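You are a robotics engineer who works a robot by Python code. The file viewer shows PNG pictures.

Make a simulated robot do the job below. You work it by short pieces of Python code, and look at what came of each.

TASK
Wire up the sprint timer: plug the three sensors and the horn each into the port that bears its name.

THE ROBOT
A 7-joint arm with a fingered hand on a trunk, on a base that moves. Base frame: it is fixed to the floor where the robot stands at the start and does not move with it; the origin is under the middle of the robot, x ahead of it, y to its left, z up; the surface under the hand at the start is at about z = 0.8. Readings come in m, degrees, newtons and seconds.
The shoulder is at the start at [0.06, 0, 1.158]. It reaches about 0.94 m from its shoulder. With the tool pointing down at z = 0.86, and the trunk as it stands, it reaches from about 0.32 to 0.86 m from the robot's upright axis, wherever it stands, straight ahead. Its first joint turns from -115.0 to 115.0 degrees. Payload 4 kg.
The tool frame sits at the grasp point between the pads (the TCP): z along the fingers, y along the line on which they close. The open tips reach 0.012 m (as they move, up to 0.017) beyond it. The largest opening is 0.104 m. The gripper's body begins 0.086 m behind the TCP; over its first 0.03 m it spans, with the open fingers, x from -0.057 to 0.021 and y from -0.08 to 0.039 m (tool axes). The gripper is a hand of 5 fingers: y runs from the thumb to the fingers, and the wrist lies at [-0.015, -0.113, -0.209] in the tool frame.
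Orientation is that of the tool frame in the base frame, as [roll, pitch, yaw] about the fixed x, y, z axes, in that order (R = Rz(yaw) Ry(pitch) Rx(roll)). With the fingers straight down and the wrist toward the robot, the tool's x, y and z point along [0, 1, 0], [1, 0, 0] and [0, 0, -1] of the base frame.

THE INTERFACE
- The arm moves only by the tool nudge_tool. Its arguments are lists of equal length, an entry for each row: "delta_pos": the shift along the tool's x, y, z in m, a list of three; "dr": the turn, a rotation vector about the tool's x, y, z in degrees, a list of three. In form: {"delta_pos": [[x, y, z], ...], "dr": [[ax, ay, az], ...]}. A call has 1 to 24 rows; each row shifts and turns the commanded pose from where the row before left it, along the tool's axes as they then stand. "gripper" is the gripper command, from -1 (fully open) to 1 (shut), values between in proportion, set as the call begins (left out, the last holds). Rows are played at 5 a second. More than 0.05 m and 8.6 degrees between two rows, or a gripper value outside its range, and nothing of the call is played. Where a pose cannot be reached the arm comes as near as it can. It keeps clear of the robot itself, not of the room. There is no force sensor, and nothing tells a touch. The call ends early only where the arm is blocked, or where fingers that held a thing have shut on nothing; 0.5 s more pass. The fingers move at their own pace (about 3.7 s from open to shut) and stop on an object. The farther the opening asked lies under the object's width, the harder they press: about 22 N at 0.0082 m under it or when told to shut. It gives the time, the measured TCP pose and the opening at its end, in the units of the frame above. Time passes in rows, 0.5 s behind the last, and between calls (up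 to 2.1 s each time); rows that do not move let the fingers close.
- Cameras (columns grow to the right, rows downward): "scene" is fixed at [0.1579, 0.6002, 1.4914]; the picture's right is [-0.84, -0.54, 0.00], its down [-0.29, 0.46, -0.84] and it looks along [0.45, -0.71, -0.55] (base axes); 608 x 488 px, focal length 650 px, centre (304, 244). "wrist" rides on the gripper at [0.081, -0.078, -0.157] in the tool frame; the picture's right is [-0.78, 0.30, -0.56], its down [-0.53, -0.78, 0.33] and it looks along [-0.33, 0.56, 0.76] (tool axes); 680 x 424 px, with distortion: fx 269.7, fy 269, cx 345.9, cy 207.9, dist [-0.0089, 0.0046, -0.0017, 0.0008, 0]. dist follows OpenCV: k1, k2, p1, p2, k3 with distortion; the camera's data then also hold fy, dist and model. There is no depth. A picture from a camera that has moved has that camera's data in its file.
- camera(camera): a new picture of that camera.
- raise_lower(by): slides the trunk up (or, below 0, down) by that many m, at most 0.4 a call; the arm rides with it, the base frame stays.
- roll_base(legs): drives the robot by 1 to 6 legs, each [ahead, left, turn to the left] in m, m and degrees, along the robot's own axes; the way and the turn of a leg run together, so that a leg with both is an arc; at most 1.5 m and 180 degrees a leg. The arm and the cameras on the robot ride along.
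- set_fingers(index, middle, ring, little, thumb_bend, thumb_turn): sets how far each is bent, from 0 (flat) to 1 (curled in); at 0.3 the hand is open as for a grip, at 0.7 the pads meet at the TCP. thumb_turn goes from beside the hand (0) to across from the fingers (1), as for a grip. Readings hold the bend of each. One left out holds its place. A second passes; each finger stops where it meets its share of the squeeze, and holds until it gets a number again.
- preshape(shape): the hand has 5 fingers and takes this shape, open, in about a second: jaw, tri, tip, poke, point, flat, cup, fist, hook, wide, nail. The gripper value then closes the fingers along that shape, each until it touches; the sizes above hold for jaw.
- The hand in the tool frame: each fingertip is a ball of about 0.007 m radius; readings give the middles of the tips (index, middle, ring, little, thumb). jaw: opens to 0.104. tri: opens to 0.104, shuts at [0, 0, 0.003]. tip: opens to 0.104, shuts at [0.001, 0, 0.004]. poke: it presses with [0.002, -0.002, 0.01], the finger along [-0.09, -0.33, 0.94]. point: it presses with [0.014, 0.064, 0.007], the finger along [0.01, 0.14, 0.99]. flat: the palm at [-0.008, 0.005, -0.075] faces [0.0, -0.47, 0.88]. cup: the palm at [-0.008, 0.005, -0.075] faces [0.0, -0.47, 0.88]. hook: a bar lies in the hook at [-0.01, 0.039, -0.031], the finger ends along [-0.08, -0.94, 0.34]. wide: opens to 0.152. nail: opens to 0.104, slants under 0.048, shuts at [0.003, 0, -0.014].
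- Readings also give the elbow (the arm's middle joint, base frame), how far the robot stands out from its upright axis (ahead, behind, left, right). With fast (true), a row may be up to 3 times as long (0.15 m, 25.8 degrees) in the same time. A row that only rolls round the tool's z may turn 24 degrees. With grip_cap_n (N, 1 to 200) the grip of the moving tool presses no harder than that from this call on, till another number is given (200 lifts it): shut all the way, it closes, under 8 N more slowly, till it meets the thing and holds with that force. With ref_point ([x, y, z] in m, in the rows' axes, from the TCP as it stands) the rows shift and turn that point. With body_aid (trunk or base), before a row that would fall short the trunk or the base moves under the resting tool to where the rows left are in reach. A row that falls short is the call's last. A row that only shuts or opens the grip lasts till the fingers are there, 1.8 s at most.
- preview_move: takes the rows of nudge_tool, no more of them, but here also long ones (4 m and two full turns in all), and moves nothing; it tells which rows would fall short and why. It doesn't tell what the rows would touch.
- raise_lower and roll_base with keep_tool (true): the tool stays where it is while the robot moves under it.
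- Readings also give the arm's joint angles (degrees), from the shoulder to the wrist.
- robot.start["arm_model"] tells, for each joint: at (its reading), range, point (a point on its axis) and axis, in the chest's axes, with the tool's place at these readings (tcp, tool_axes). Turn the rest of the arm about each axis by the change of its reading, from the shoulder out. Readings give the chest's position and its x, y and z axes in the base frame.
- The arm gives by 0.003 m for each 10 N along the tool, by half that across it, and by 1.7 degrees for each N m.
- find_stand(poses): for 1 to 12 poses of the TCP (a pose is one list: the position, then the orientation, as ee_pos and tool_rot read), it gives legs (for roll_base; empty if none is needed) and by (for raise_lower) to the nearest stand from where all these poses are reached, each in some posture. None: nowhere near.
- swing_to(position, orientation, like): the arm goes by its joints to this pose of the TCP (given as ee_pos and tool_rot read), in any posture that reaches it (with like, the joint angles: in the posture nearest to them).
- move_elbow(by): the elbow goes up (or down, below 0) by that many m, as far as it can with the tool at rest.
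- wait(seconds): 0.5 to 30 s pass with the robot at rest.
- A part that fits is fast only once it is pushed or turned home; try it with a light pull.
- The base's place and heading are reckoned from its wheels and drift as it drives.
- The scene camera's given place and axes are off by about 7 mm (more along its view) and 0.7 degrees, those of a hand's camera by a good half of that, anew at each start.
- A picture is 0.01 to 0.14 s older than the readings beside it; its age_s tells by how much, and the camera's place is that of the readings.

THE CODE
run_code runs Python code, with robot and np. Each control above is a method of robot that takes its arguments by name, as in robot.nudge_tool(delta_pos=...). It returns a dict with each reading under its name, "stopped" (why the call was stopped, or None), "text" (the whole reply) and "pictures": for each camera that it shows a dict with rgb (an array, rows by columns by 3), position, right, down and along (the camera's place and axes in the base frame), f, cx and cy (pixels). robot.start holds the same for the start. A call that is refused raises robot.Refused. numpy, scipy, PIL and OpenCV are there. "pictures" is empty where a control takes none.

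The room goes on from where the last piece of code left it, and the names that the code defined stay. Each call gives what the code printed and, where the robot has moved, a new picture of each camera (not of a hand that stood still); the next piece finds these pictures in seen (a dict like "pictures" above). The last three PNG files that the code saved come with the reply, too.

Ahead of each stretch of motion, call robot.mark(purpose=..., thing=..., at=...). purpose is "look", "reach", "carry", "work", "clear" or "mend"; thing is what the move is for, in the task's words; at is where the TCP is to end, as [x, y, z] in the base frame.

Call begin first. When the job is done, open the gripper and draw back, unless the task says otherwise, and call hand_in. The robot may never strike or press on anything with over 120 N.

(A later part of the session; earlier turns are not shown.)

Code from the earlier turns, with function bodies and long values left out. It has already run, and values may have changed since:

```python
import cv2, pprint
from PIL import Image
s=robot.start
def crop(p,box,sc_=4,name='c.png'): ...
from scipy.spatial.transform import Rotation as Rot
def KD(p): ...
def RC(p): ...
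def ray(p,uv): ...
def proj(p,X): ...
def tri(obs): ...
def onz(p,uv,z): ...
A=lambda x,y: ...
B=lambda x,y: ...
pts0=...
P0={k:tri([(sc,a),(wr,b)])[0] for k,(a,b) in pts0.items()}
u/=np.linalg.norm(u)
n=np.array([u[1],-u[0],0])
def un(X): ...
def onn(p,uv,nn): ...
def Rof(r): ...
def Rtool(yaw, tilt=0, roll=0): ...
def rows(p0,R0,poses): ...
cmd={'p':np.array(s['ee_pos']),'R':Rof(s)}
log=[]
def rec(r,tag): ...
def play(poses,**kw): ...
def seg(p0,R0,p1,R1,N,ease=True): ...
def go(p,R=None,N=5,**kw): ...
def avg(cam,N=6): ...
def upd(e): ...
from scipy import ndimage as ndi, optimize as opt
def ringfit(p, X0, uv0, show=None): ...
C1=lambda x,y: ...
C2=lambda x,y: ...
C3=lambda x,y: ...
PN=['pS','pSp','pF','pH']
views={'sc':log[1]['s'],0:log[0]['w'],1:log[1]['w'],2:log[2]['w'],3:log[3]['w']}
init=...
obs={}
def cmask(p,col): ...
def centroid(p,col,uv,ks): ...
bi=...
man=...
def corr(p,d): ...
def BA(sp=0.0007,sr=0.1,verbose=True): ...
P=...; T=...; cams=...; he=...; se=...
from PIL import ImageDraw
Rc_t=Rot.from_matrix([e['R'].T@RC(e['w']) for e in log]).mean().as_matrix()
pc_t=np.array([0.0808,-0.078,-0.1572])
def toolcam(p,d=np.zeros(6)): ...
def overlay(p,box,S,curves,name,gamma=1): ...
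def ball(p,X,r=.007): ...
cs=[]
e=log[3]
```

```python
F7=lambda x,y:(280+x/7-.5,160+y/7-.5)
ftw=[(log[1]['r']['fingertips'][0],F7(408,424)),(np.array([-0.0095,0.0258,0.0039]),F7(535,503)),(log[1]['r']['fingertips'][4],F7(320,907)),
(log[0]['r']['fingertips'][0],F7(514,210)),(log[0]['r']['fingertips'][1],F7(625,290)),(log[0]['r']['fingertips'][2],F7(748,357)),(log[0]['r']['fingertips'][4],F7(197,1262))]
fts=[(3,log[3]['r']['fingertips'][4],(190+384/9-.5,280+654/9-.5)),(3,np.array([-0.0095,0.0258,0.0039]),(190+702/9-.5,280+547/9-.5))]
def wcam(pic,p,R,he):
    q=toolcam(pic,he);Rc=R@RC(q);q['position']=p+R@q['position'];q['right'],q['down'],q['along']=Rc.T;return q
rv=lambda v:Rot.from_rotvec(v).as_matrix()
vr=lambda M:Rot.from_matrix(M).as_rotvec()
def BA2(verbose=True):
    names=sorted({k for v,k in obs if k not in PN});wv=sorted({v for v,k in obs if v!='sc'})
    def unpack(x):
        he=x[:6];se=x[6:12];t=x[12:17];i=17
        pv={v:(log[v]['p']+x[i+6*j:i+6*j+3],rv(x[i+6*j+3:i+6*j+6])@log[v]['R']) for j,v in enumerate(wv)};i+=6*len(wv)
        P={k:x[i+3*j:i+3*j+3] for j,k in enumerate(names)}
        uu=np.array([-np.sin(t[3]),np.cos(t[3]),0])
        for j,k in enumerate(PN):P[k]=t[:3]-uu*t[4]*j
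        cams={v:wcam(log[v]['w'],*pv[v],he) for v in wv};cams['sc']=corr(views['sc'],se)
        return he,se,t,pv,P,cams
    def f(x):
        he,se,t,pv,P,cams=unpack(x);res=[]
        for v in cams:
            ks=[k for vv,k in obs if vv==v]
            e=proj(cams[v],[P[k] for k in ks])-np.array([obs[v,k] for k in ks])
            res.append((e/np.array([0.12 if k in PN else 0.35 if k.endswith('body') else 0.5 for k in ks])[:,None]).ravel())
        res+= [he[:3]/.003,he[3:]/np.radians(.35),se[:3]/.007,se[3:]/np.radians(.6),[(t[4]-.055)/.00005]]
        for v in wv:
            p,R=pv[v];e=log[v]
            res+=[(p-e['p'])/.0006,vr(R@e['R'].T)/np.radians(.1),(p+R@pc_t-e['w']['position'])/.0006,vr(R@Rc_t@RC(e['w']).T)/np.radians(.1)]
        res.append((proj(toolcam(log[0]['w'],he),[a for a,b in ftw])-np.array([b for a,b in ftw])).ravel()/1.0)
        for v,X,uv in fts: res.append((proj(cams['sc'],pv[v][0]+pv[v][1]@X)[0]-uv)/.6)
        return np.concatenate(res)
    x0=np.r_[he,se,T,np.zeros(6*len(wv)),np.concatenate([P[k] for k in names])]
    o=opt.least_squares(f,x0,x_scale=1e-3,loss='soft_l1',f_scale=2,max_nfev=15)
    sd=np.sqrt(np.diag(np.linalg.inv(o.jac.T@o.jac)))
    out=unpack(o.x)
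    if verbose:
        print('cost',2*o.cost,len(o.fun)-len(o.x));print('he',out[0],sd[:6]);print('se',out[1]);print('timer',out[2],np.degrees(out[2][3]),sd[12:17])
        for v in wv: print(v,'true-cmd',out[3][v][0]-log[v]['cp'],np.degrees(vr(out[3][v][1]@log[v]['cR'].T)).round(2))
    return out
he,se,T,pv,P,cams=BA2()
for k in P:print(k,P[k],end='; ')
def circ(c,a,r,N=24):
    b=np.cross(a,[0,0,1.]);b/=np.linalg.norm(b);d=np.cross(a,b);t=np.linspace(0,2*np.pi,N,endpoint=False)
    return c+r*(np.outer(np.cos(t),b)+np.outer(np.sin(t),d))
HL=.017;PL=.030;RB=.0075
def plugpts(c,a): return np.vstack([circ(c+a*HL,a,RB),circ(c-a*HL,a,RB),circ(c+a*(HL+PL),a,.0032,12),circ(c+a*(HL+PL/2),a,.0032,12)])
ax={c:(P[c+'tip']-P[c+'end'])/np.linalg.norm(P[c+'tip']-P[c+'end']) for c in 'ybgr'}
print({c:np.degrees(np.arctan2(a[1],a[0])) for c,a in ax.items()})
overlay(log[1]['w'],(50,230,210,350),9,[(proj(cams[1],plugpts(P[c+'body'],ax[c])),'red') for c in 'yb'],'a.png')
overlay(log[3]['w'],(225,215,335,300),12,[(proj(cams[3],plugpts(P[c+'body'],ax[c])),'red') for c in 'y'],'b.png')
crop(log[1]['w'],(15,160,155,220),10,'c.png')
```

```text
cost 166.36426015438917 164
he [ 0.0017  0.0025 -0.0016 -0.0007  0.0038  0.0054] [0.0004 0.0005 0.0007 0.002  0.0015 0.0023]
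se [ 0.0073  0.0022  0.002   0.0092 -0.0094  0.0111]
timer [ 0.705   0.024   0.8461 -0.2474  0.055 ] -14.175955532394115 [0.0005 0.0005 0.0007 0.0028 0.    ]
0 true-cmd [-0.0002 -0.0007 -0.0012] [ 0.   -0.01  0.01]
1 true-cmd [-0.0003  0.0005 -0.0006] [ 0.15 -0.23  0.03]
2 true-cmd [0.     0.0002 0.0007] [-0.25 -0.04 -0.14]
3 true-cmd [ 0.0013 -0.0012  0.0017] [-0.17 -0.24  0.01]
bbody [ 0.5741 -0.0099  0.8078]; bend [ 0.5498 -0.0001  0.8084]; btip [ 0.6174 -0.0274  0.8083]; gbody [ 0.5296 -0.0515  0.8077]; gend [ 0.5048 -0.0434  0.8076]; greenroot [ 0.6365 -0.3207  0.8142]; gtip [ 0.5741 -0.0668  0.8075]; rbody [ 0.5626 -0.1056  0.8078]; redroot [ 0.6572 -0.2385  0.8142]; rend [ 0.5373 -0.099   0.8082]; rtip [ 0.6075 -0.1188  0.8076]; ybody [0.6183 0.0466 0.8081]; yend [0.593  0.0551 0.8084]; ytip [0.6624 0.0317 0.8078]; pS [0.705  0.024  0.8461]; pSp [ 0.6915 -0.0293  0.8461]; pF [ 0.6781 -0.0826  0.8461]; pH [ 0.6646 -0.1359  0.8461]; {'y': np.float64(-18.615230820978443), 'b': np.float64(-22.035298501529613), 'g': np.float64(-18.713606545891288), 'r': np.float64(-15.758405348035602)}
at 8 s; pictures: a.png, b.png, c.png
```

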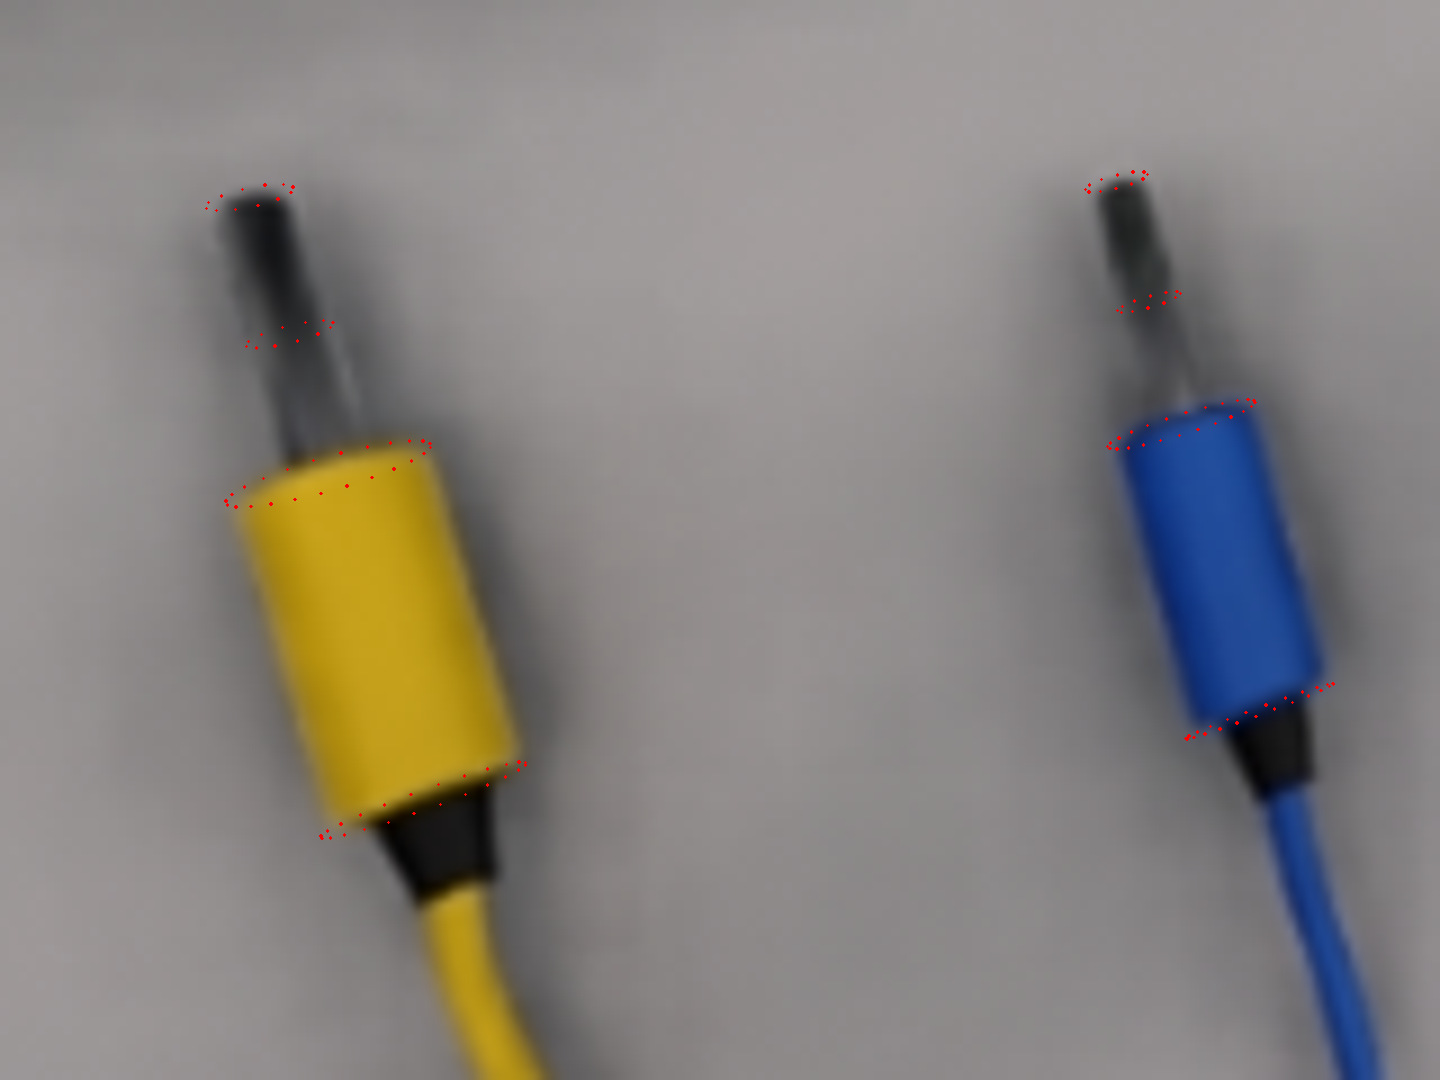

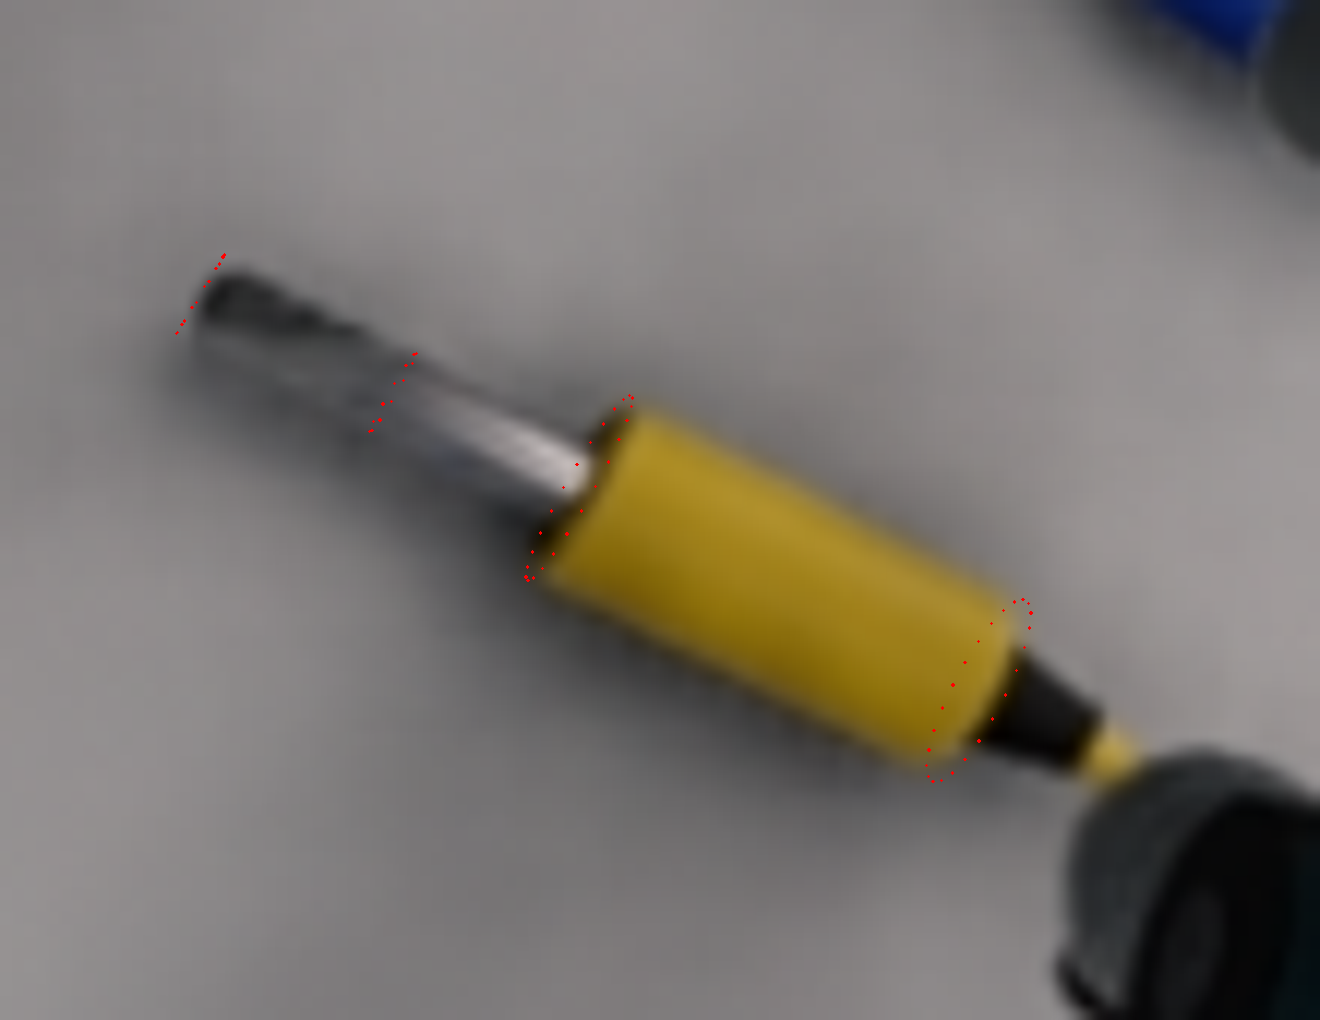

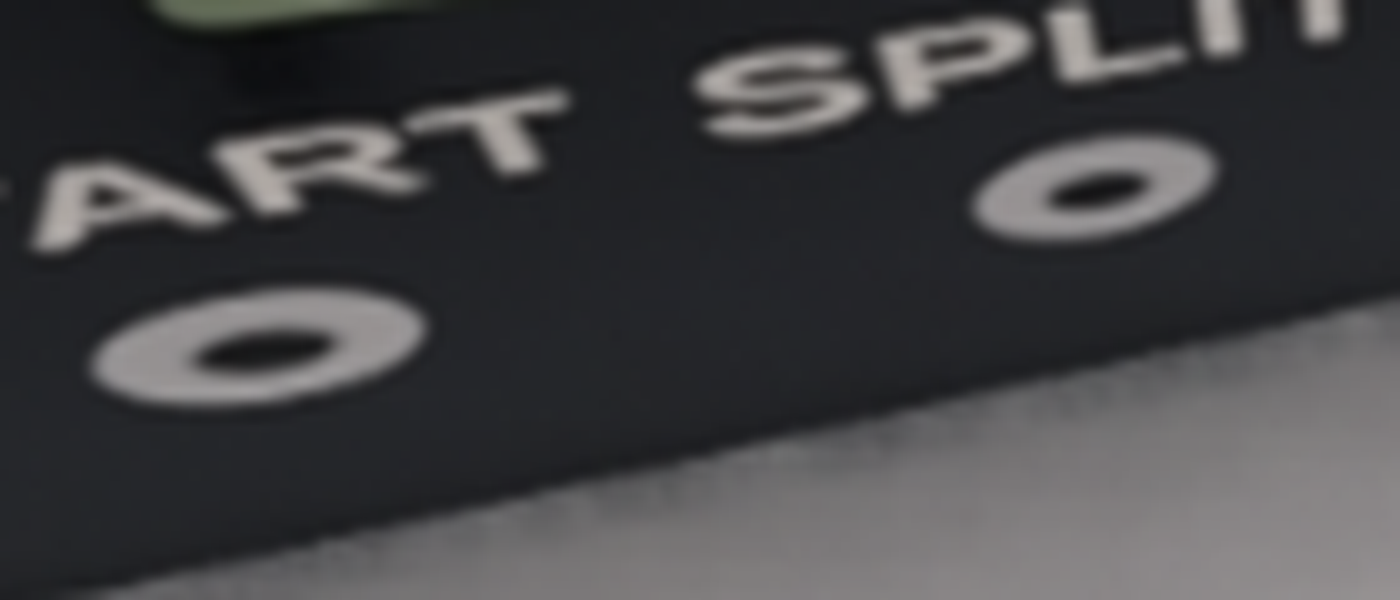

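```python
RB=.007;HL=.0167
def sync(i=-1):
    i=i%len(log);cmd['p']=pv[i][0].copy();cmd['R']=pv[i][1].copy()
sync(3)
TILT=6;ROLL=-3
def grasp_pose(c,a):
    yaw=np.degrees(np.arctan2(a[1],a[0]));R=Rtool(yaw,TILT,ROLL)
    p=c-0.004*a+R[:,1]*0.0007;p[2]=0.8112;return p,R
gp,gR=grasp_pose(P['ybody'],ax['y']);print(gp)
robot.mark(purpose='reach',thing='plug of the SPLIT sensor',at=gp.tolist())
poses=seg(cmd['p'],cmd['R'],gp+[0,0,.02],gR,3,False)+[(gp+[0,0,.01],gR),(gp+[0,0,.004],gR),(gp,gR)]
r=play(poses,gripper=0.46);e=rec(r,'atY');upd(e);print(r['fingertips'],e['w']['position']-e['R']@pc_t)
crop(e['w'],(240,170,420,320),7,'a.png');crop(e['s'],(190,310,310,420),9,'b.png')
```

```text
[0.6143 0.0472 0.8112]
4 atY stopped None pos [0.6141, 0.0503, 0.8129] cmd [0.6143 0.0472 0.8112] rot [177.2, -5.9, -18.3] cmdrot [176.98  -5.99 -18.3 ] gap 0.0287 t 9.8
[[0.0091, 0.0212, 0.0044], [-0.0096, 0.0202, 0.0037], [-0.0243, -0.0065, -0.0557], [-0.0375, -0.0087, -0.0612], [0.0, -0.0208, 0.0027]] [0.6144 0.0506 0.8125]
at 10 s; pictures: scene, wrist, a.png, b.png
```

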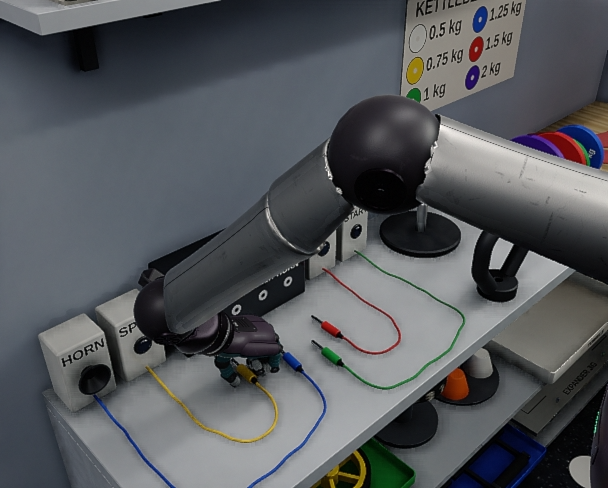

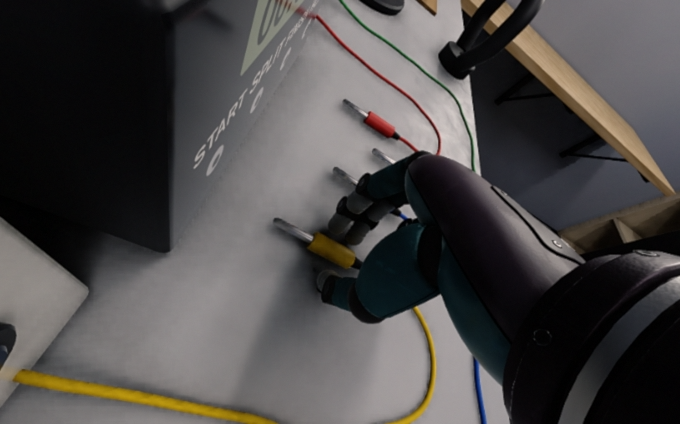

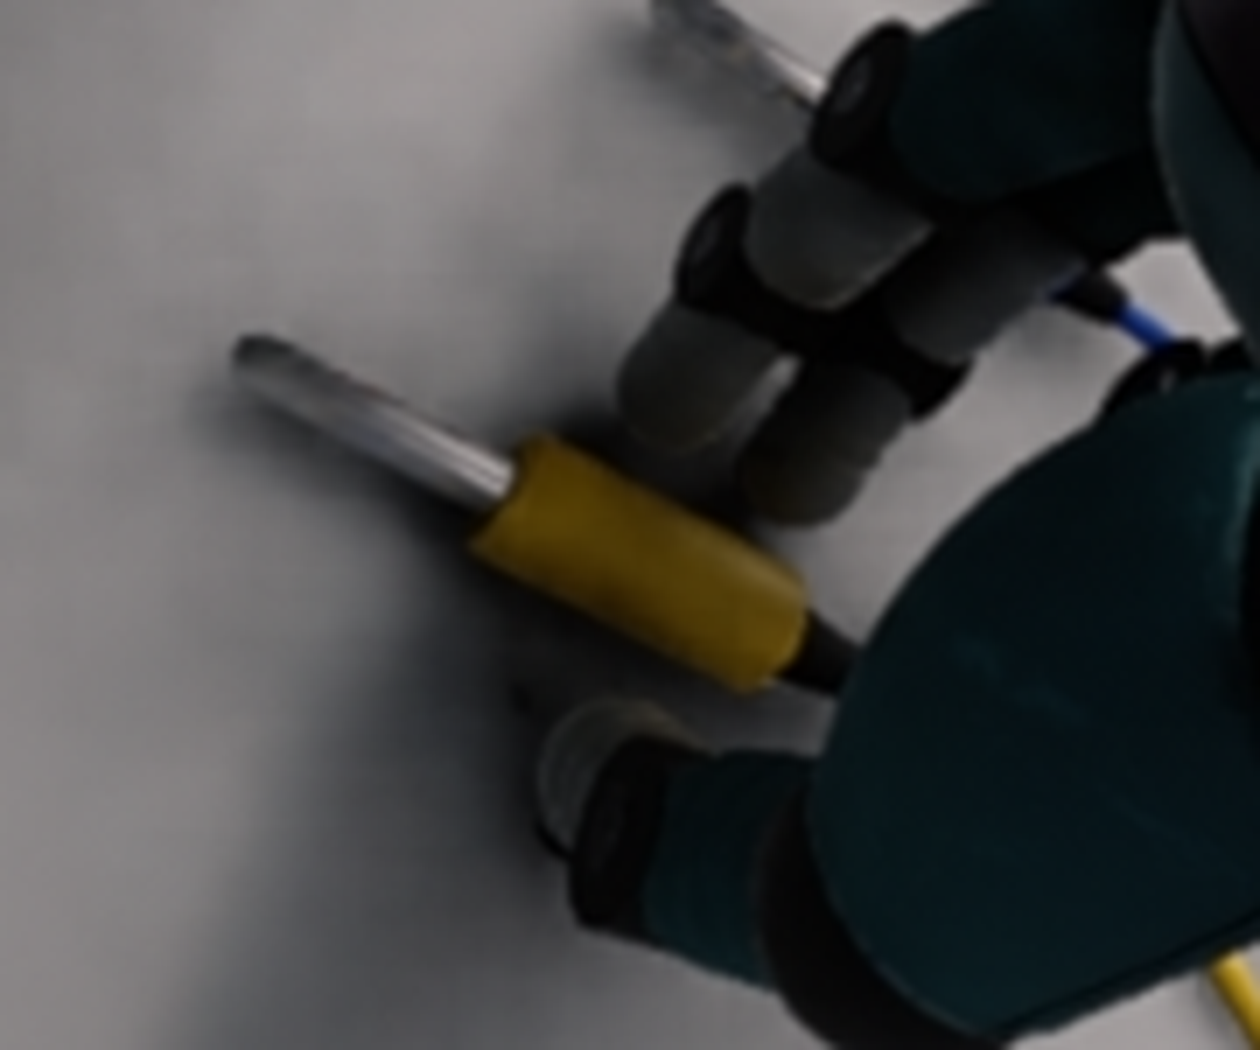

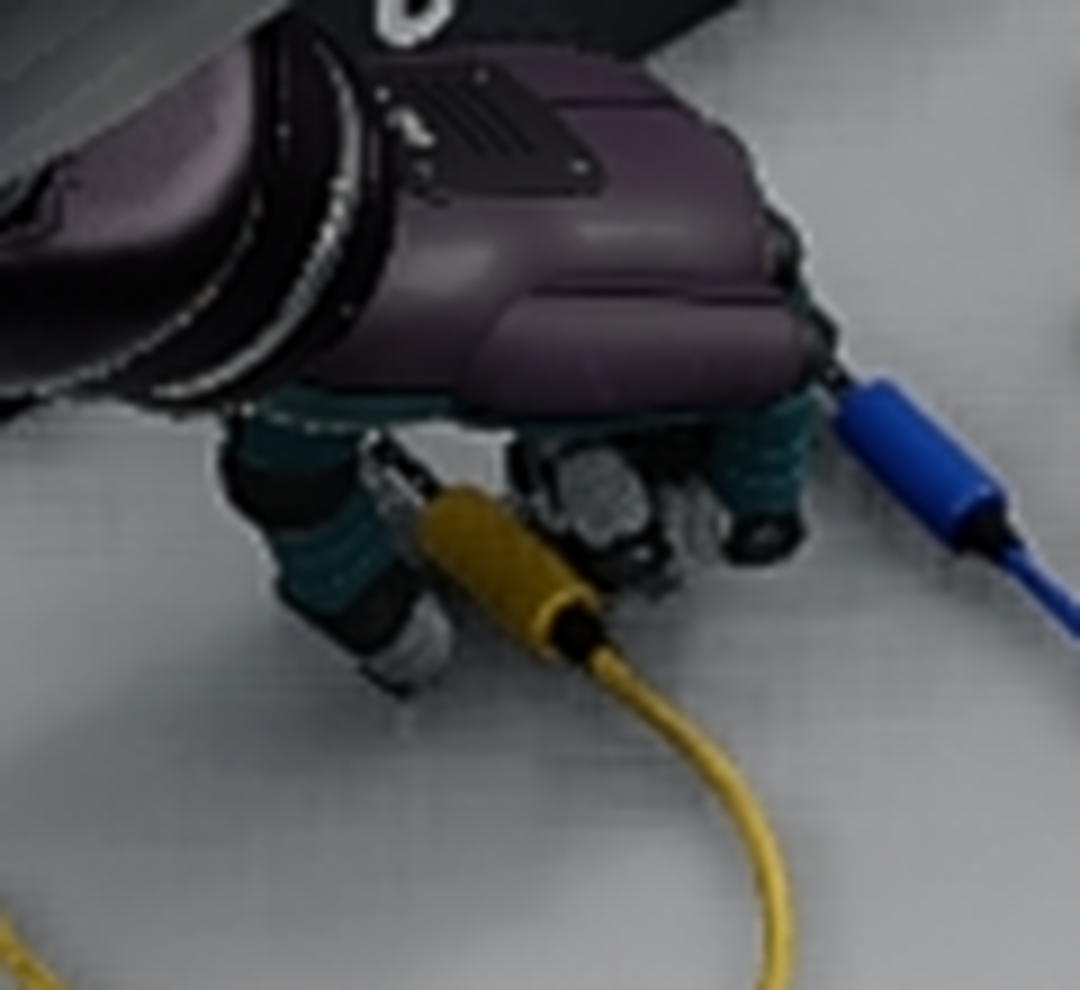

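```python
print(log[4]['r']['text'])
def addview(i,ports=PN,bodies='',extra={}):
    e=log[i];c=wcam(e['w'],e['p'],e['R'],he)
    for k in ports:
        uv=proj(c,P[k])[0];q=ringfit(c,P[k],uv);obs[i,k]=q[:2];print(k,q,q[:2]-uv)
    for b in bodies:
        uv=proj(c,P[b+'body'])[0];q=centroid(c,b,uv,9);obs[i,b+'body']=q;print(b,q-uv)
    for k,uv in extra.items():obs[i,k]=np.array(uv)
addview(4,PN[:3],'yr',{'ytip':(240+232/7-.5,170+358/7-.5)})
he,se,T,pv,P,cams=BA2()
print(pv[4][0],P['ybody'],pv[4][1].T@(P['ybody']-pv[4][0]))
for X in np.array(log[4]['r']['fingertips']):print(pv[4][0]+pv[4][1]@X)
am=s['arm_model']
def FK(r):
    M=np.eye(4)
    for a,a0,pt,axx in zip(r['joint angles'],am['at'],am['point'],am['axis']):
        Rr=rv(np.array(axx)/np.linalg.norm(axx)*np.radians(a-a0));G=np.eye(4);G[:3,:3]=Rr;G[:3,3]=np.array(pt)-Rr@pt;M=M@G
    t=M[:3,:3]@am['tcp']+M[:3,3]
    return t,np.array(r['chest position'])+np.array(r['chest axes']).T@t
for i,e in enumerate(log):print(i,*FK(e['r']),pv[i][0],e['r']['chest position'])
```

```text
clock: 9.8
ee_pos: [0.6141, 0.0503, 0.8129]
tool_rot: [177.2, -5.9, -18.3]
finger_gap: 0.0287
shape: tri
bend: [0.59, 0.59, 0.95, 0.96, 0.58, 1.0]
fingertips: [[0.0091, 0.0212, 0.0044], [-0.0096, 0.0202, 0.0037], [-0.0243, -0.0065, -0.0557], [-0.0375, -0.0087, -0.0612], [0.0, -0.0208, 0.0027]]
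joint angles: [-23.9, 73.7, -12.0, 61.4, -24.4, 68.7, 142.6]
elbow: [0.3684, 0.1344, 1.2556]
joints allow a turn about the tool's z of: [60.0, -70.0]
trunk travel left (down, up): [-0.738, 0.252]
robot x, y, heading: [-0.0006, 0.0006, 0.1]
stands out: [0.677, 0.276, 0.276, 0.276]
chest position: [0.0012, 0.0019, 1.1582]
chest axes: [[1.0, 0.0001, -0.0015], [-0.0001, 1.0, -0.0013], [0.0015, 0.0013, 1.0]]
pS [214.9452 160.0238   9.0917   4.0197] [-0.7895  0.9189]
pSp [256.4302  99.8652   9.0634   4.1834] [-0.5972  0.4799]
pF [284.927   58.5759   9.1275   4.1743] [-0.6444  0.364 ]
y [-0.2525  0.7506]
r [-0.1163  0.5543]
cost 175.66330422745995 182
he [ 0.0017  0.0024 -0.0016 -0.0009  0.0037  0.0054] [0.0004 0.0005 0.0007 0.0018 0.0014 0.002 ]
se [ 0.0074  0.0022  0.0017  0.0091 -0.0097  0.011 ]
timer [ 0.7051  0.0242  0.846  -0.2472  0.055 ] -14.16227022432513 [0.0004 0.0004 0.0007 0.0025 0.    ]
0 true-cmd [-0.0002 -0.0007 -0.0011] [ 0.   -0.02  0.02]
1 true-cmd [-0.0002  0.0006 -0.0007] [ 0.16 -0.23  0.05]
2 true-cmd [0.0001 0.0004 0.0007] [-0.24 -0.04 -0.12]
3 true-cmd [ 0.0014 -0.001   0.0017] [-0.17 -0.25  0.02]
4 true-cmd [-0.0003  0.0027  0.0016] [ 0.18  0.04 -0.03]
[0.614  0.0499 0.8128] [0.6184 0.0468 0.808 ] [0.0047 0.0013 0.0053]
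[0.6162 0.0266 0.8104]
[0.5988 0.0335 0.8091]
[0.5886 0.0681 0.8653]
[0.5763 0.0747 0.8693]
[0.6208 0.0694 0.8091]
0 [ 0.3828 -0.2872 -0.0107] [ 0.382  -0.2868  1.1465] [ 0.3835 -0.2889  1.1461] [-0.0008, 0.0004, 1.1575]
1 [ 0.5183 -0.0768 -0.1788] [ 0.5196 -0.0761  0.9778] [ 0.5194 -0.076   0.9778] [0.0016, 0.0009, 1.1572]
2 [ 0.5617 -0.0083 -0.2322] [ 0.5633 -0.0074  0.9241] [ 0.5636 -0.0081  0.9247] [0.002, 0.0012, 1.1572]
3 [ 0.602  0.051 -0.279] [0.6052 0.0524 0.877 ] [0.6044 0.052  0.8767] [0.0038, 0.0018, 1.1574]
4 [ 0.612   0.0487 -0.3436] [0.6127 0.0502 0.8137] [0.614  0.0499 0.8128] [0.0012, 0.0019, 1.1582]
at 10 s; pictures: none, as the robot has not moved
```

```python
r=play([(cmd['p']+[0,-0.0008,0.0003],cmd['R'])]*5,gripper=1);e=rec(r,'closedY');upd(e);print(r['fingertips'],e['w']['position']-e['R']@pc_t,r['chest position'],r['chest axes'])
overlay(e['w'],(240,170,420,320),7,[],'a.png',.65);overlay(e['s'],(190,310,310,420),9,[],'b.png',.7)
```

```text
5 closedY stopped None pos [0.6135, 0.0482, 0.8113] cmd [0.6143 0.0464 0.8115] rot [177.2, -6.0, -18.3] cmdrot [176.98  -5.99 -18.3 ] gap 0.0064 t 12.2
[[0.0076, 0.0089, 0.0038], [-0.0124, 0.0085, 0.0036], [-0.0245, -0.0062, -0.0641], [-0.0369, -0.0059, -0.0701], [-0.0008, -0.0128, 0.0032]] [0.6144 0.0486 0.8118] [0.0015, 0.002, 1.158] [[1.0, 0.0, -0.0018], [0.0, 1.0, -0.0014], [0.0018, 0.0014, 1.0]]
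at 12 s; pictures: scene, wrist, a.png, b.png
```

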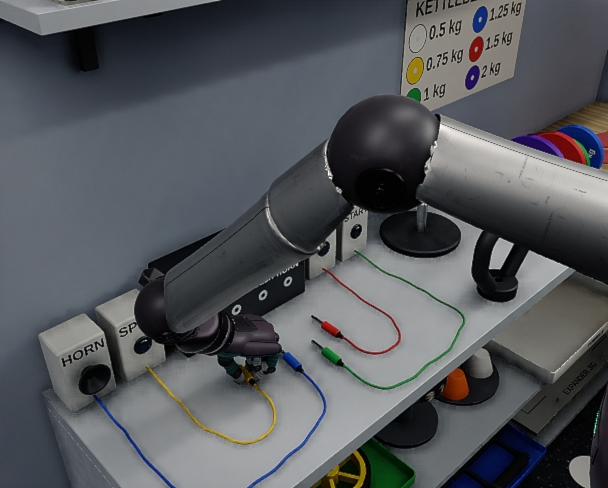

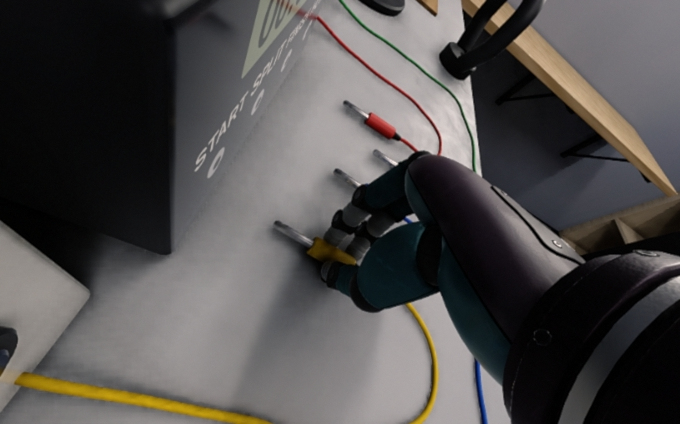

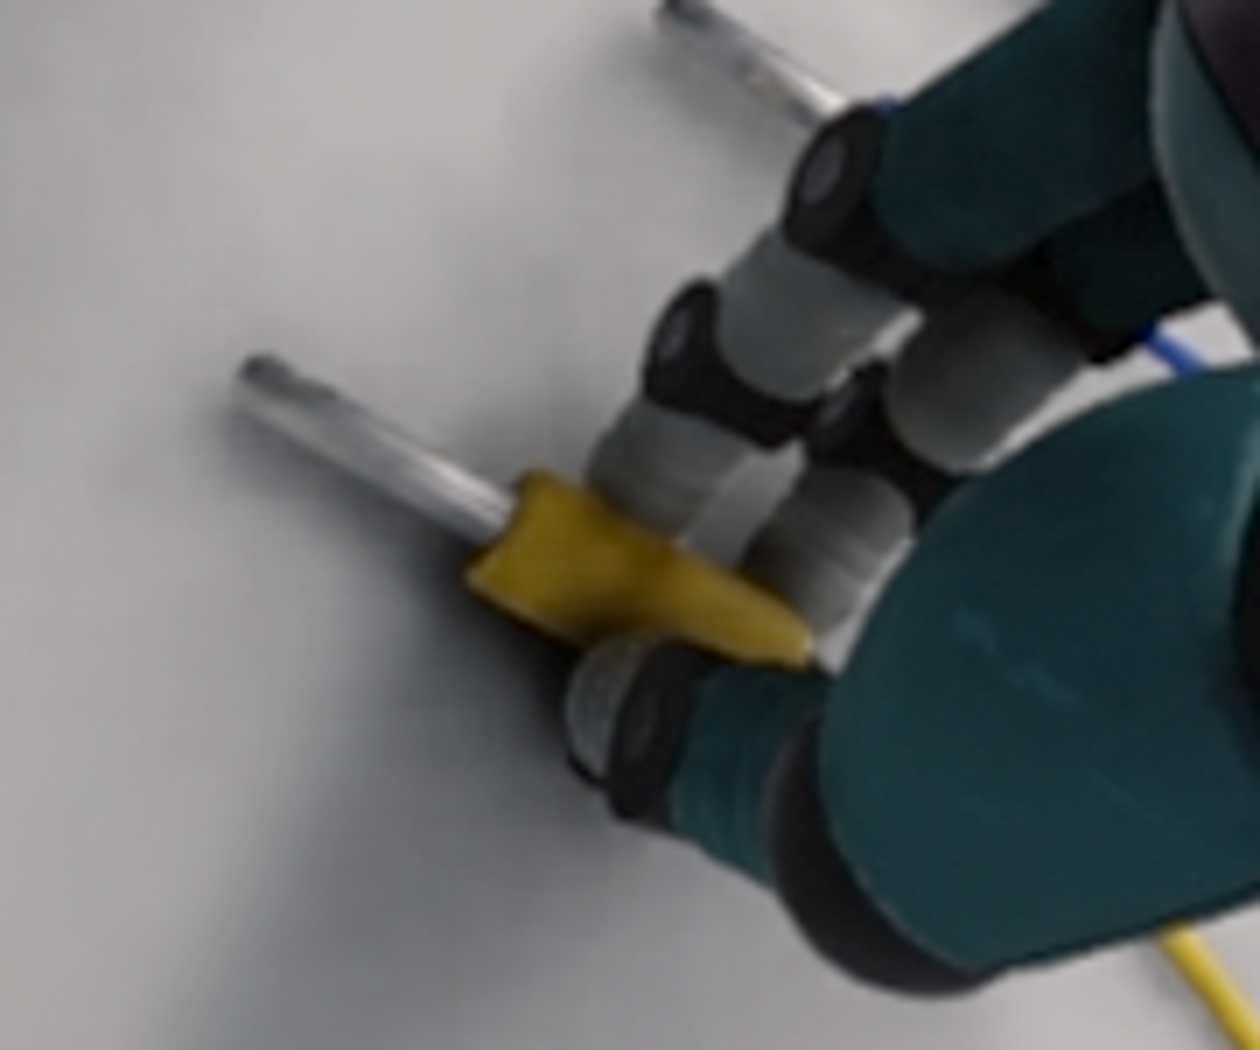

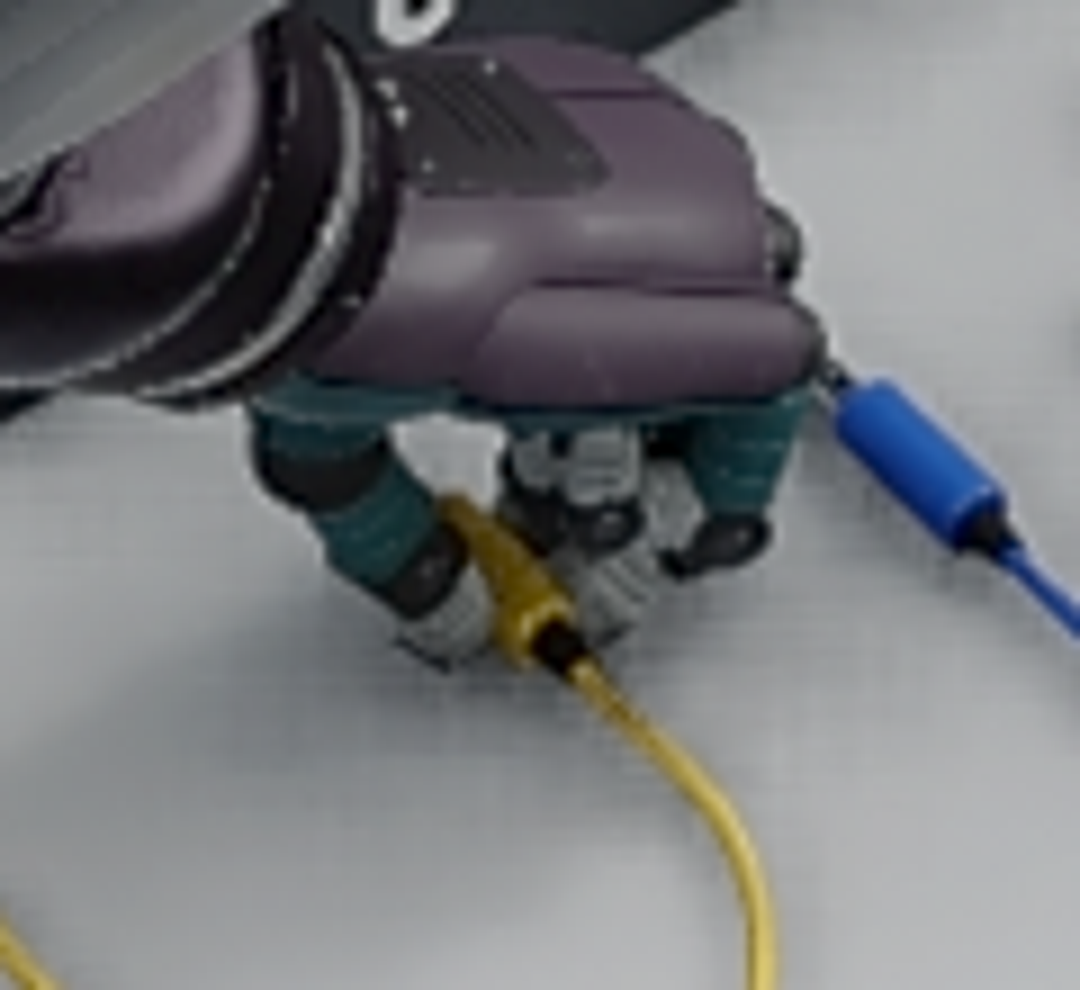

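```python
def frame():
    global u,n,YAW
    YAW=np.degrees(T[3]);u=np.array([-np.sin(T[3]),np.cos(T[3]),0]);n=np.array([u[1],-u[0],0])
frame();Z=np.array([0,0,1.])
tgt=P['pSp']-n*0.090+Z*0.0037-u*.002;Rt=Rtool(YAW+2,TILT,ROLL)
robot.mark(purpose='carry',thing='plug of the SPLIT sensor',at=(P['pSp']-n*0.055+Z*.004).tolist())
c0=cmd['p'].copy()
poses=[(c0+Z*.005,cmd['R']),(c0+Z*.013,cmd['R']),(c0+Z*.023-u*.003,cmd['R'])]+seg(c0+Z*.030-u*.003,cmd['R'],tgt,Rt,5)
r=play(poses);e=rec(r,'preY');upd(e);print(r['fingertips'],e['w']['position']-e['R']@pc_t,r['chest position'],r['chest axes'])
overlay(e['w'],(240,170,420,320),7,[],'a.png',.65);overlay(e['s'],(210,270,330,380),9,[],'b.png',.7)
```

```text
6 preY stopped stopped in row 8: the held thing left the tool; the commanded pose is now the measured one pos [0.6027, -0.0071, 0.8467] cmd [ 0.6039 -0.0091  0.8497] rot [177.0, -5.6, -11.8] cmdrot [176.98  -5.99 -11.85] gap 0.0001 t 14.2
[[0.009, 0.0039, 0.0045], [-0.009, 0.004, 0.0044], [-0.0244, -0.0068, -0.0559], [-0.0358, -0.0086, -0.0618], [0.0001, -0.0045, 0.002]] [ 0.6028 -0.0072  0.847 ] [0.0016, 0.0016, 1.1583] [[1.0, 0.0, -0.0019], [0.0, 1.0, -0.001], [0.0019, 0.001, 1.0]]
at 14 s; pictures: scene, wrist, a.png, b.png
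```

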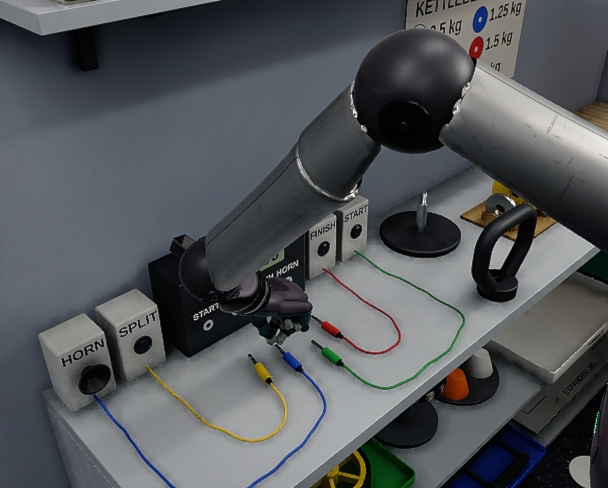

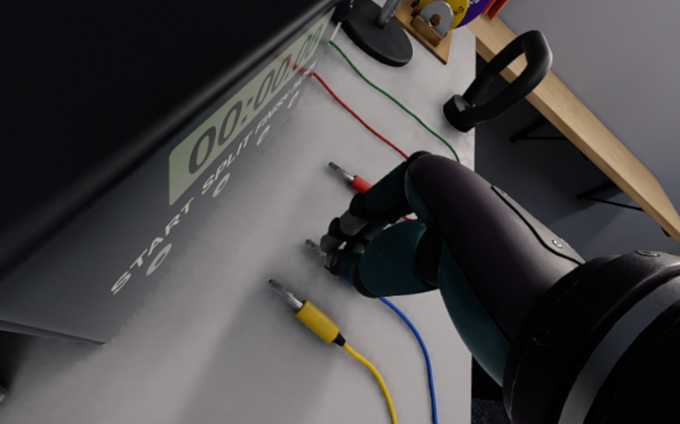

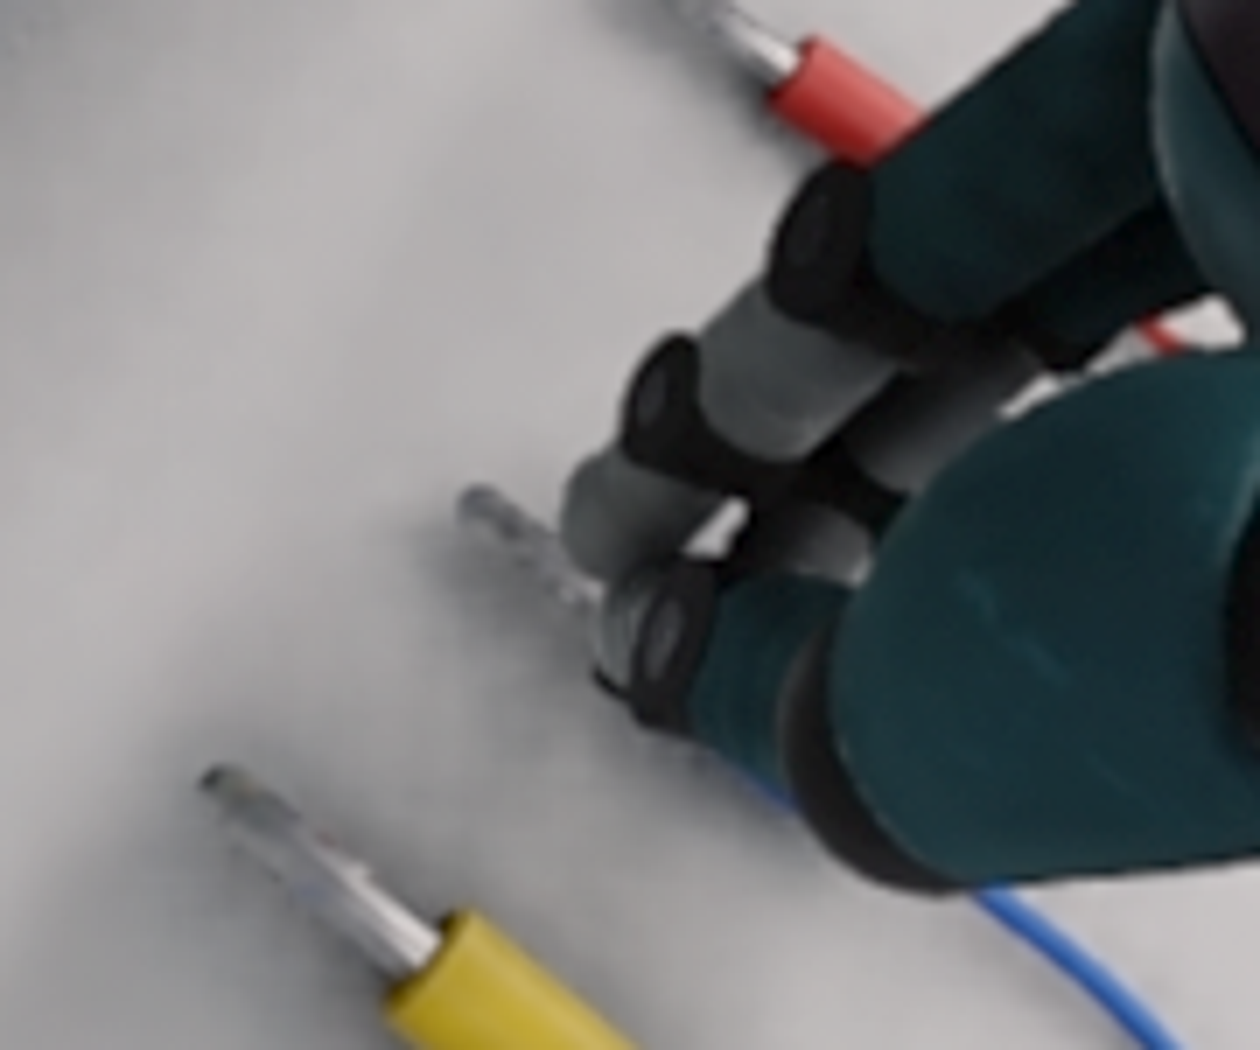

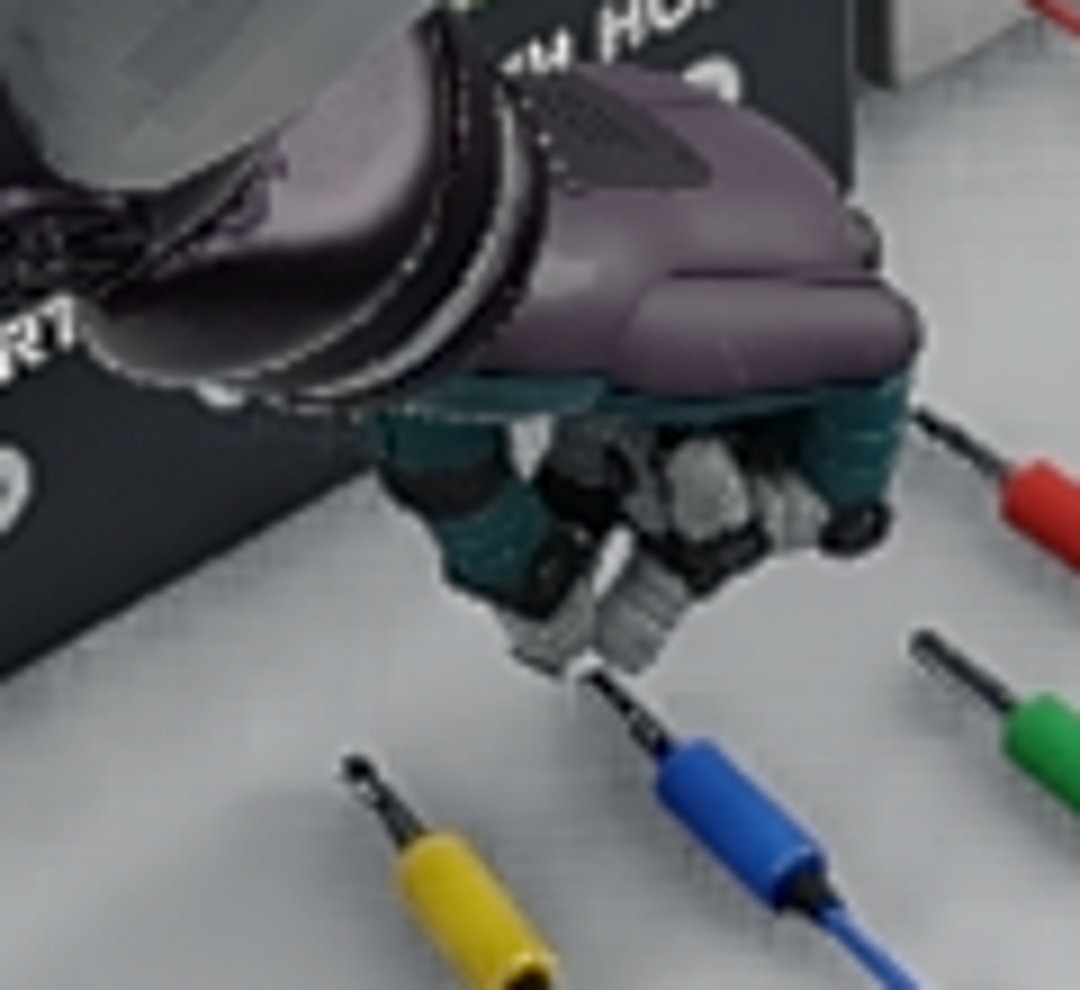

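```python
addview(5,PN[:3],'r');addview(6,PN,'')
he,se,T,pv,P,cams=BA2();frame()
e=log[6];cw=cams[6];cs=corr(e['s'],se)
yb=tri([(cw,centroid(cw,'y',(318,321),9)),(cs,centroid(cs,'y',(262,371),9))]);print(yb)
yt=tri([(cw,(240+200/7-.5,170+778/7-.5)),(cs,(210+349/9-.5,270+762/9-.5))]);print(yt)
a=yt[0]-yb[0];a[2]=0;a/=np.linalg.norm(a);print(np.degrees(np.arctan2(a[1],a[0])))
overlay(e['w'],(250,260,380,370),10,[(proj(cw,plugpts(yb[0],a)),'red')],'c.png',.7)
cmd['p']=pv[6][0].copy();cmd['R']=pv[6][1].copy()
robot.mark(purpose='mend',thing='plug of the SPLIT sensor',at=yb[0].tolist())
r=robot.preshape(shape='nail');print(r['text'])
yaw=np.degrees(np.arctan2(a[1],a[0]))
hp=yb[0]-0.005*a;hp[2]=0.835
r=go(hp,Rtool(yaw,6,0),N=4,gripper=0.52)
e=rec(r,'nailhover');upd(e);print(r['text'])
overlay(e['w'],(240,170,420,320),7,[],'a.png',.65);overlay(e['s'],(200,290,320,400),9,[],'b.png',.7)
```

```text
pS [215.68   162.2186   9.6342   9.6342] [2.2595 1.4567]
pSp [257.5628 102.0475   4.1266   9.5668] [1.8333 2.2085]
pF [285.883   60.2466   8.977    4.3233] [1.0643 2.182 ]
r [0.2824 1.219 ]
pS [159.2581 258.6209   9.0946   3.9644] [1.3541 0.3968]
pSp [221.1115 184.7116   9.127    4.0656] [1.2289 0.3997]
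pF [263.0342 134.6963   4.0716   9.2248] [1.2042 0.3136]
pH [292.977   98.9478   9.064    4.0348] [0.9104 0.4795]
cost 197.26420191393416 210
he [ 0.0016  0.0026 -0.0017  0.0001  0.004   0.0047] [0.0004 0.0005 0.0007 0.0017 0.0014 0.002 ]
se [ 0.008   0.0023  0.0015  0.0091 -0.0103  0.0104]
timer [ 0.7049  0.0244  0.846  -0.2464  0.055 ] -14.119132542559075 [0.0004 0.0004 0.0007 0.0023 0.    ]
0 true-cmd [-0.0002 -0.0007 -0.0012] [-0.   -0.01  0.01]
1 true-cmd [-0.0003  0.0007 -0.0007] [ 0.17 -0.22  0.04]
2 true-cmd [-0.      0.0004  0.0006] [-0.23 -0.03 -0.14]
3 true-cmd [ 0.0012 -0.0009  0.0016] [-0.15 -0.24  0.01]
4 true-cmd [-0.0006  0.0027  0.0015] [ 0.19  0.04 -0.04]
5 true-cmd [0.0001 0.0019 0.0009] [ 0.13 -0.08  0.09]
6 true-cmd [-0.0007  0.0018 -0.0032] [0.11 0.38 0.12]
(array([0.5978, 0.0342, 0.8098]), [0.0001, 0.0001])
(array([0.6399, 0.0119, 0.8068]), [0.0002, 0.0002])
-27.852584030692572
clock: 15.1
ee_pos: [0.6027, -0.0076, 0.8469]
tool_rot: [176.9, -5.5, -11.6]
finger_gap: 0.0911
shape: nail
bend: [0.33, 0.93, 0.96, 0.97, 0.34, 0.98]
fingertips: [[0.0018, 0.0563, 0.0029], [-0.009, -0.0039, -0.0469], [-0.0244, -0.0068, -0.0559], [-0.0357, -0.0085, -0.063], [-0.0005, -0.0558, 0.003]]
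joint angles: [-21.1, 65.0, -13.6, 74.6, -30.1, 59.2, 137.3]
elbow: [0.3562, 0.1134, 1.3027]
trunk travel left (down, up): [-0.738, 0.252]
robot x, y, heading: [-0.0006, 0.0006, 0.1]
stands out: [0.652, 0.276, 0.276, 0.276]
chest position: [0.0017, 0.0017, 1.1583]
chest axes: [[1.0, 0.0, -0.002], [0.0, 1.0, -0.0011], [0.002, 0.0011, 1.0]]
7 nailhover stopped None pos [0.5939, 0.0368, 0.8353] cmd [0.5934 0.0365 0.835 ] rot [179.6, -6.0, -27.6] cmdrot [180.    -6.   -27.85] gap 0.0304 t 16.8
clock: 16.8
ee_pos: [0.5939, 0.0368, 0.8353]
tool_rot: [179.6, -6.0, -27.6]
finger_gap: 0.0304
shape: nail
bend: [0.71, 0.93, 0.95, 0.97, 0.47, 1.0]
fingertips: [[0.0022, 0.02, -0.0149], [-0.009, -0.0039, -0.0469], [-0.0253, -0.007, -0.0548], [-0.0358, -0.0083, -0.0622], [0.0018, -0.0235, -0.014]]
joint angles: [-22.1, 68.7, -11.6, 66.6, -20.5, 69.6, 146.6]
elbow: [0.3604, 0.121, 1.2864]
joints allow a turn about the tool's z of: [60.0, -80.0]
trunk travel left (down, up): [-0.738, 0.252]
robot x, y, heading: [-0.0006, 0.0006, 0.1]
stands out: [0.674, 0.276, 0.276, 0.276]
chest position: [0.0026, 0.0007, 1.159]
chest axes: [[1.0, 0.0, -0.002], [0.0, 1.0, -0.0012], [0.002, 0.0012, 1.0]]
at 17 s; pictures: scene, wrist, c.png, a.png, b.png
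```

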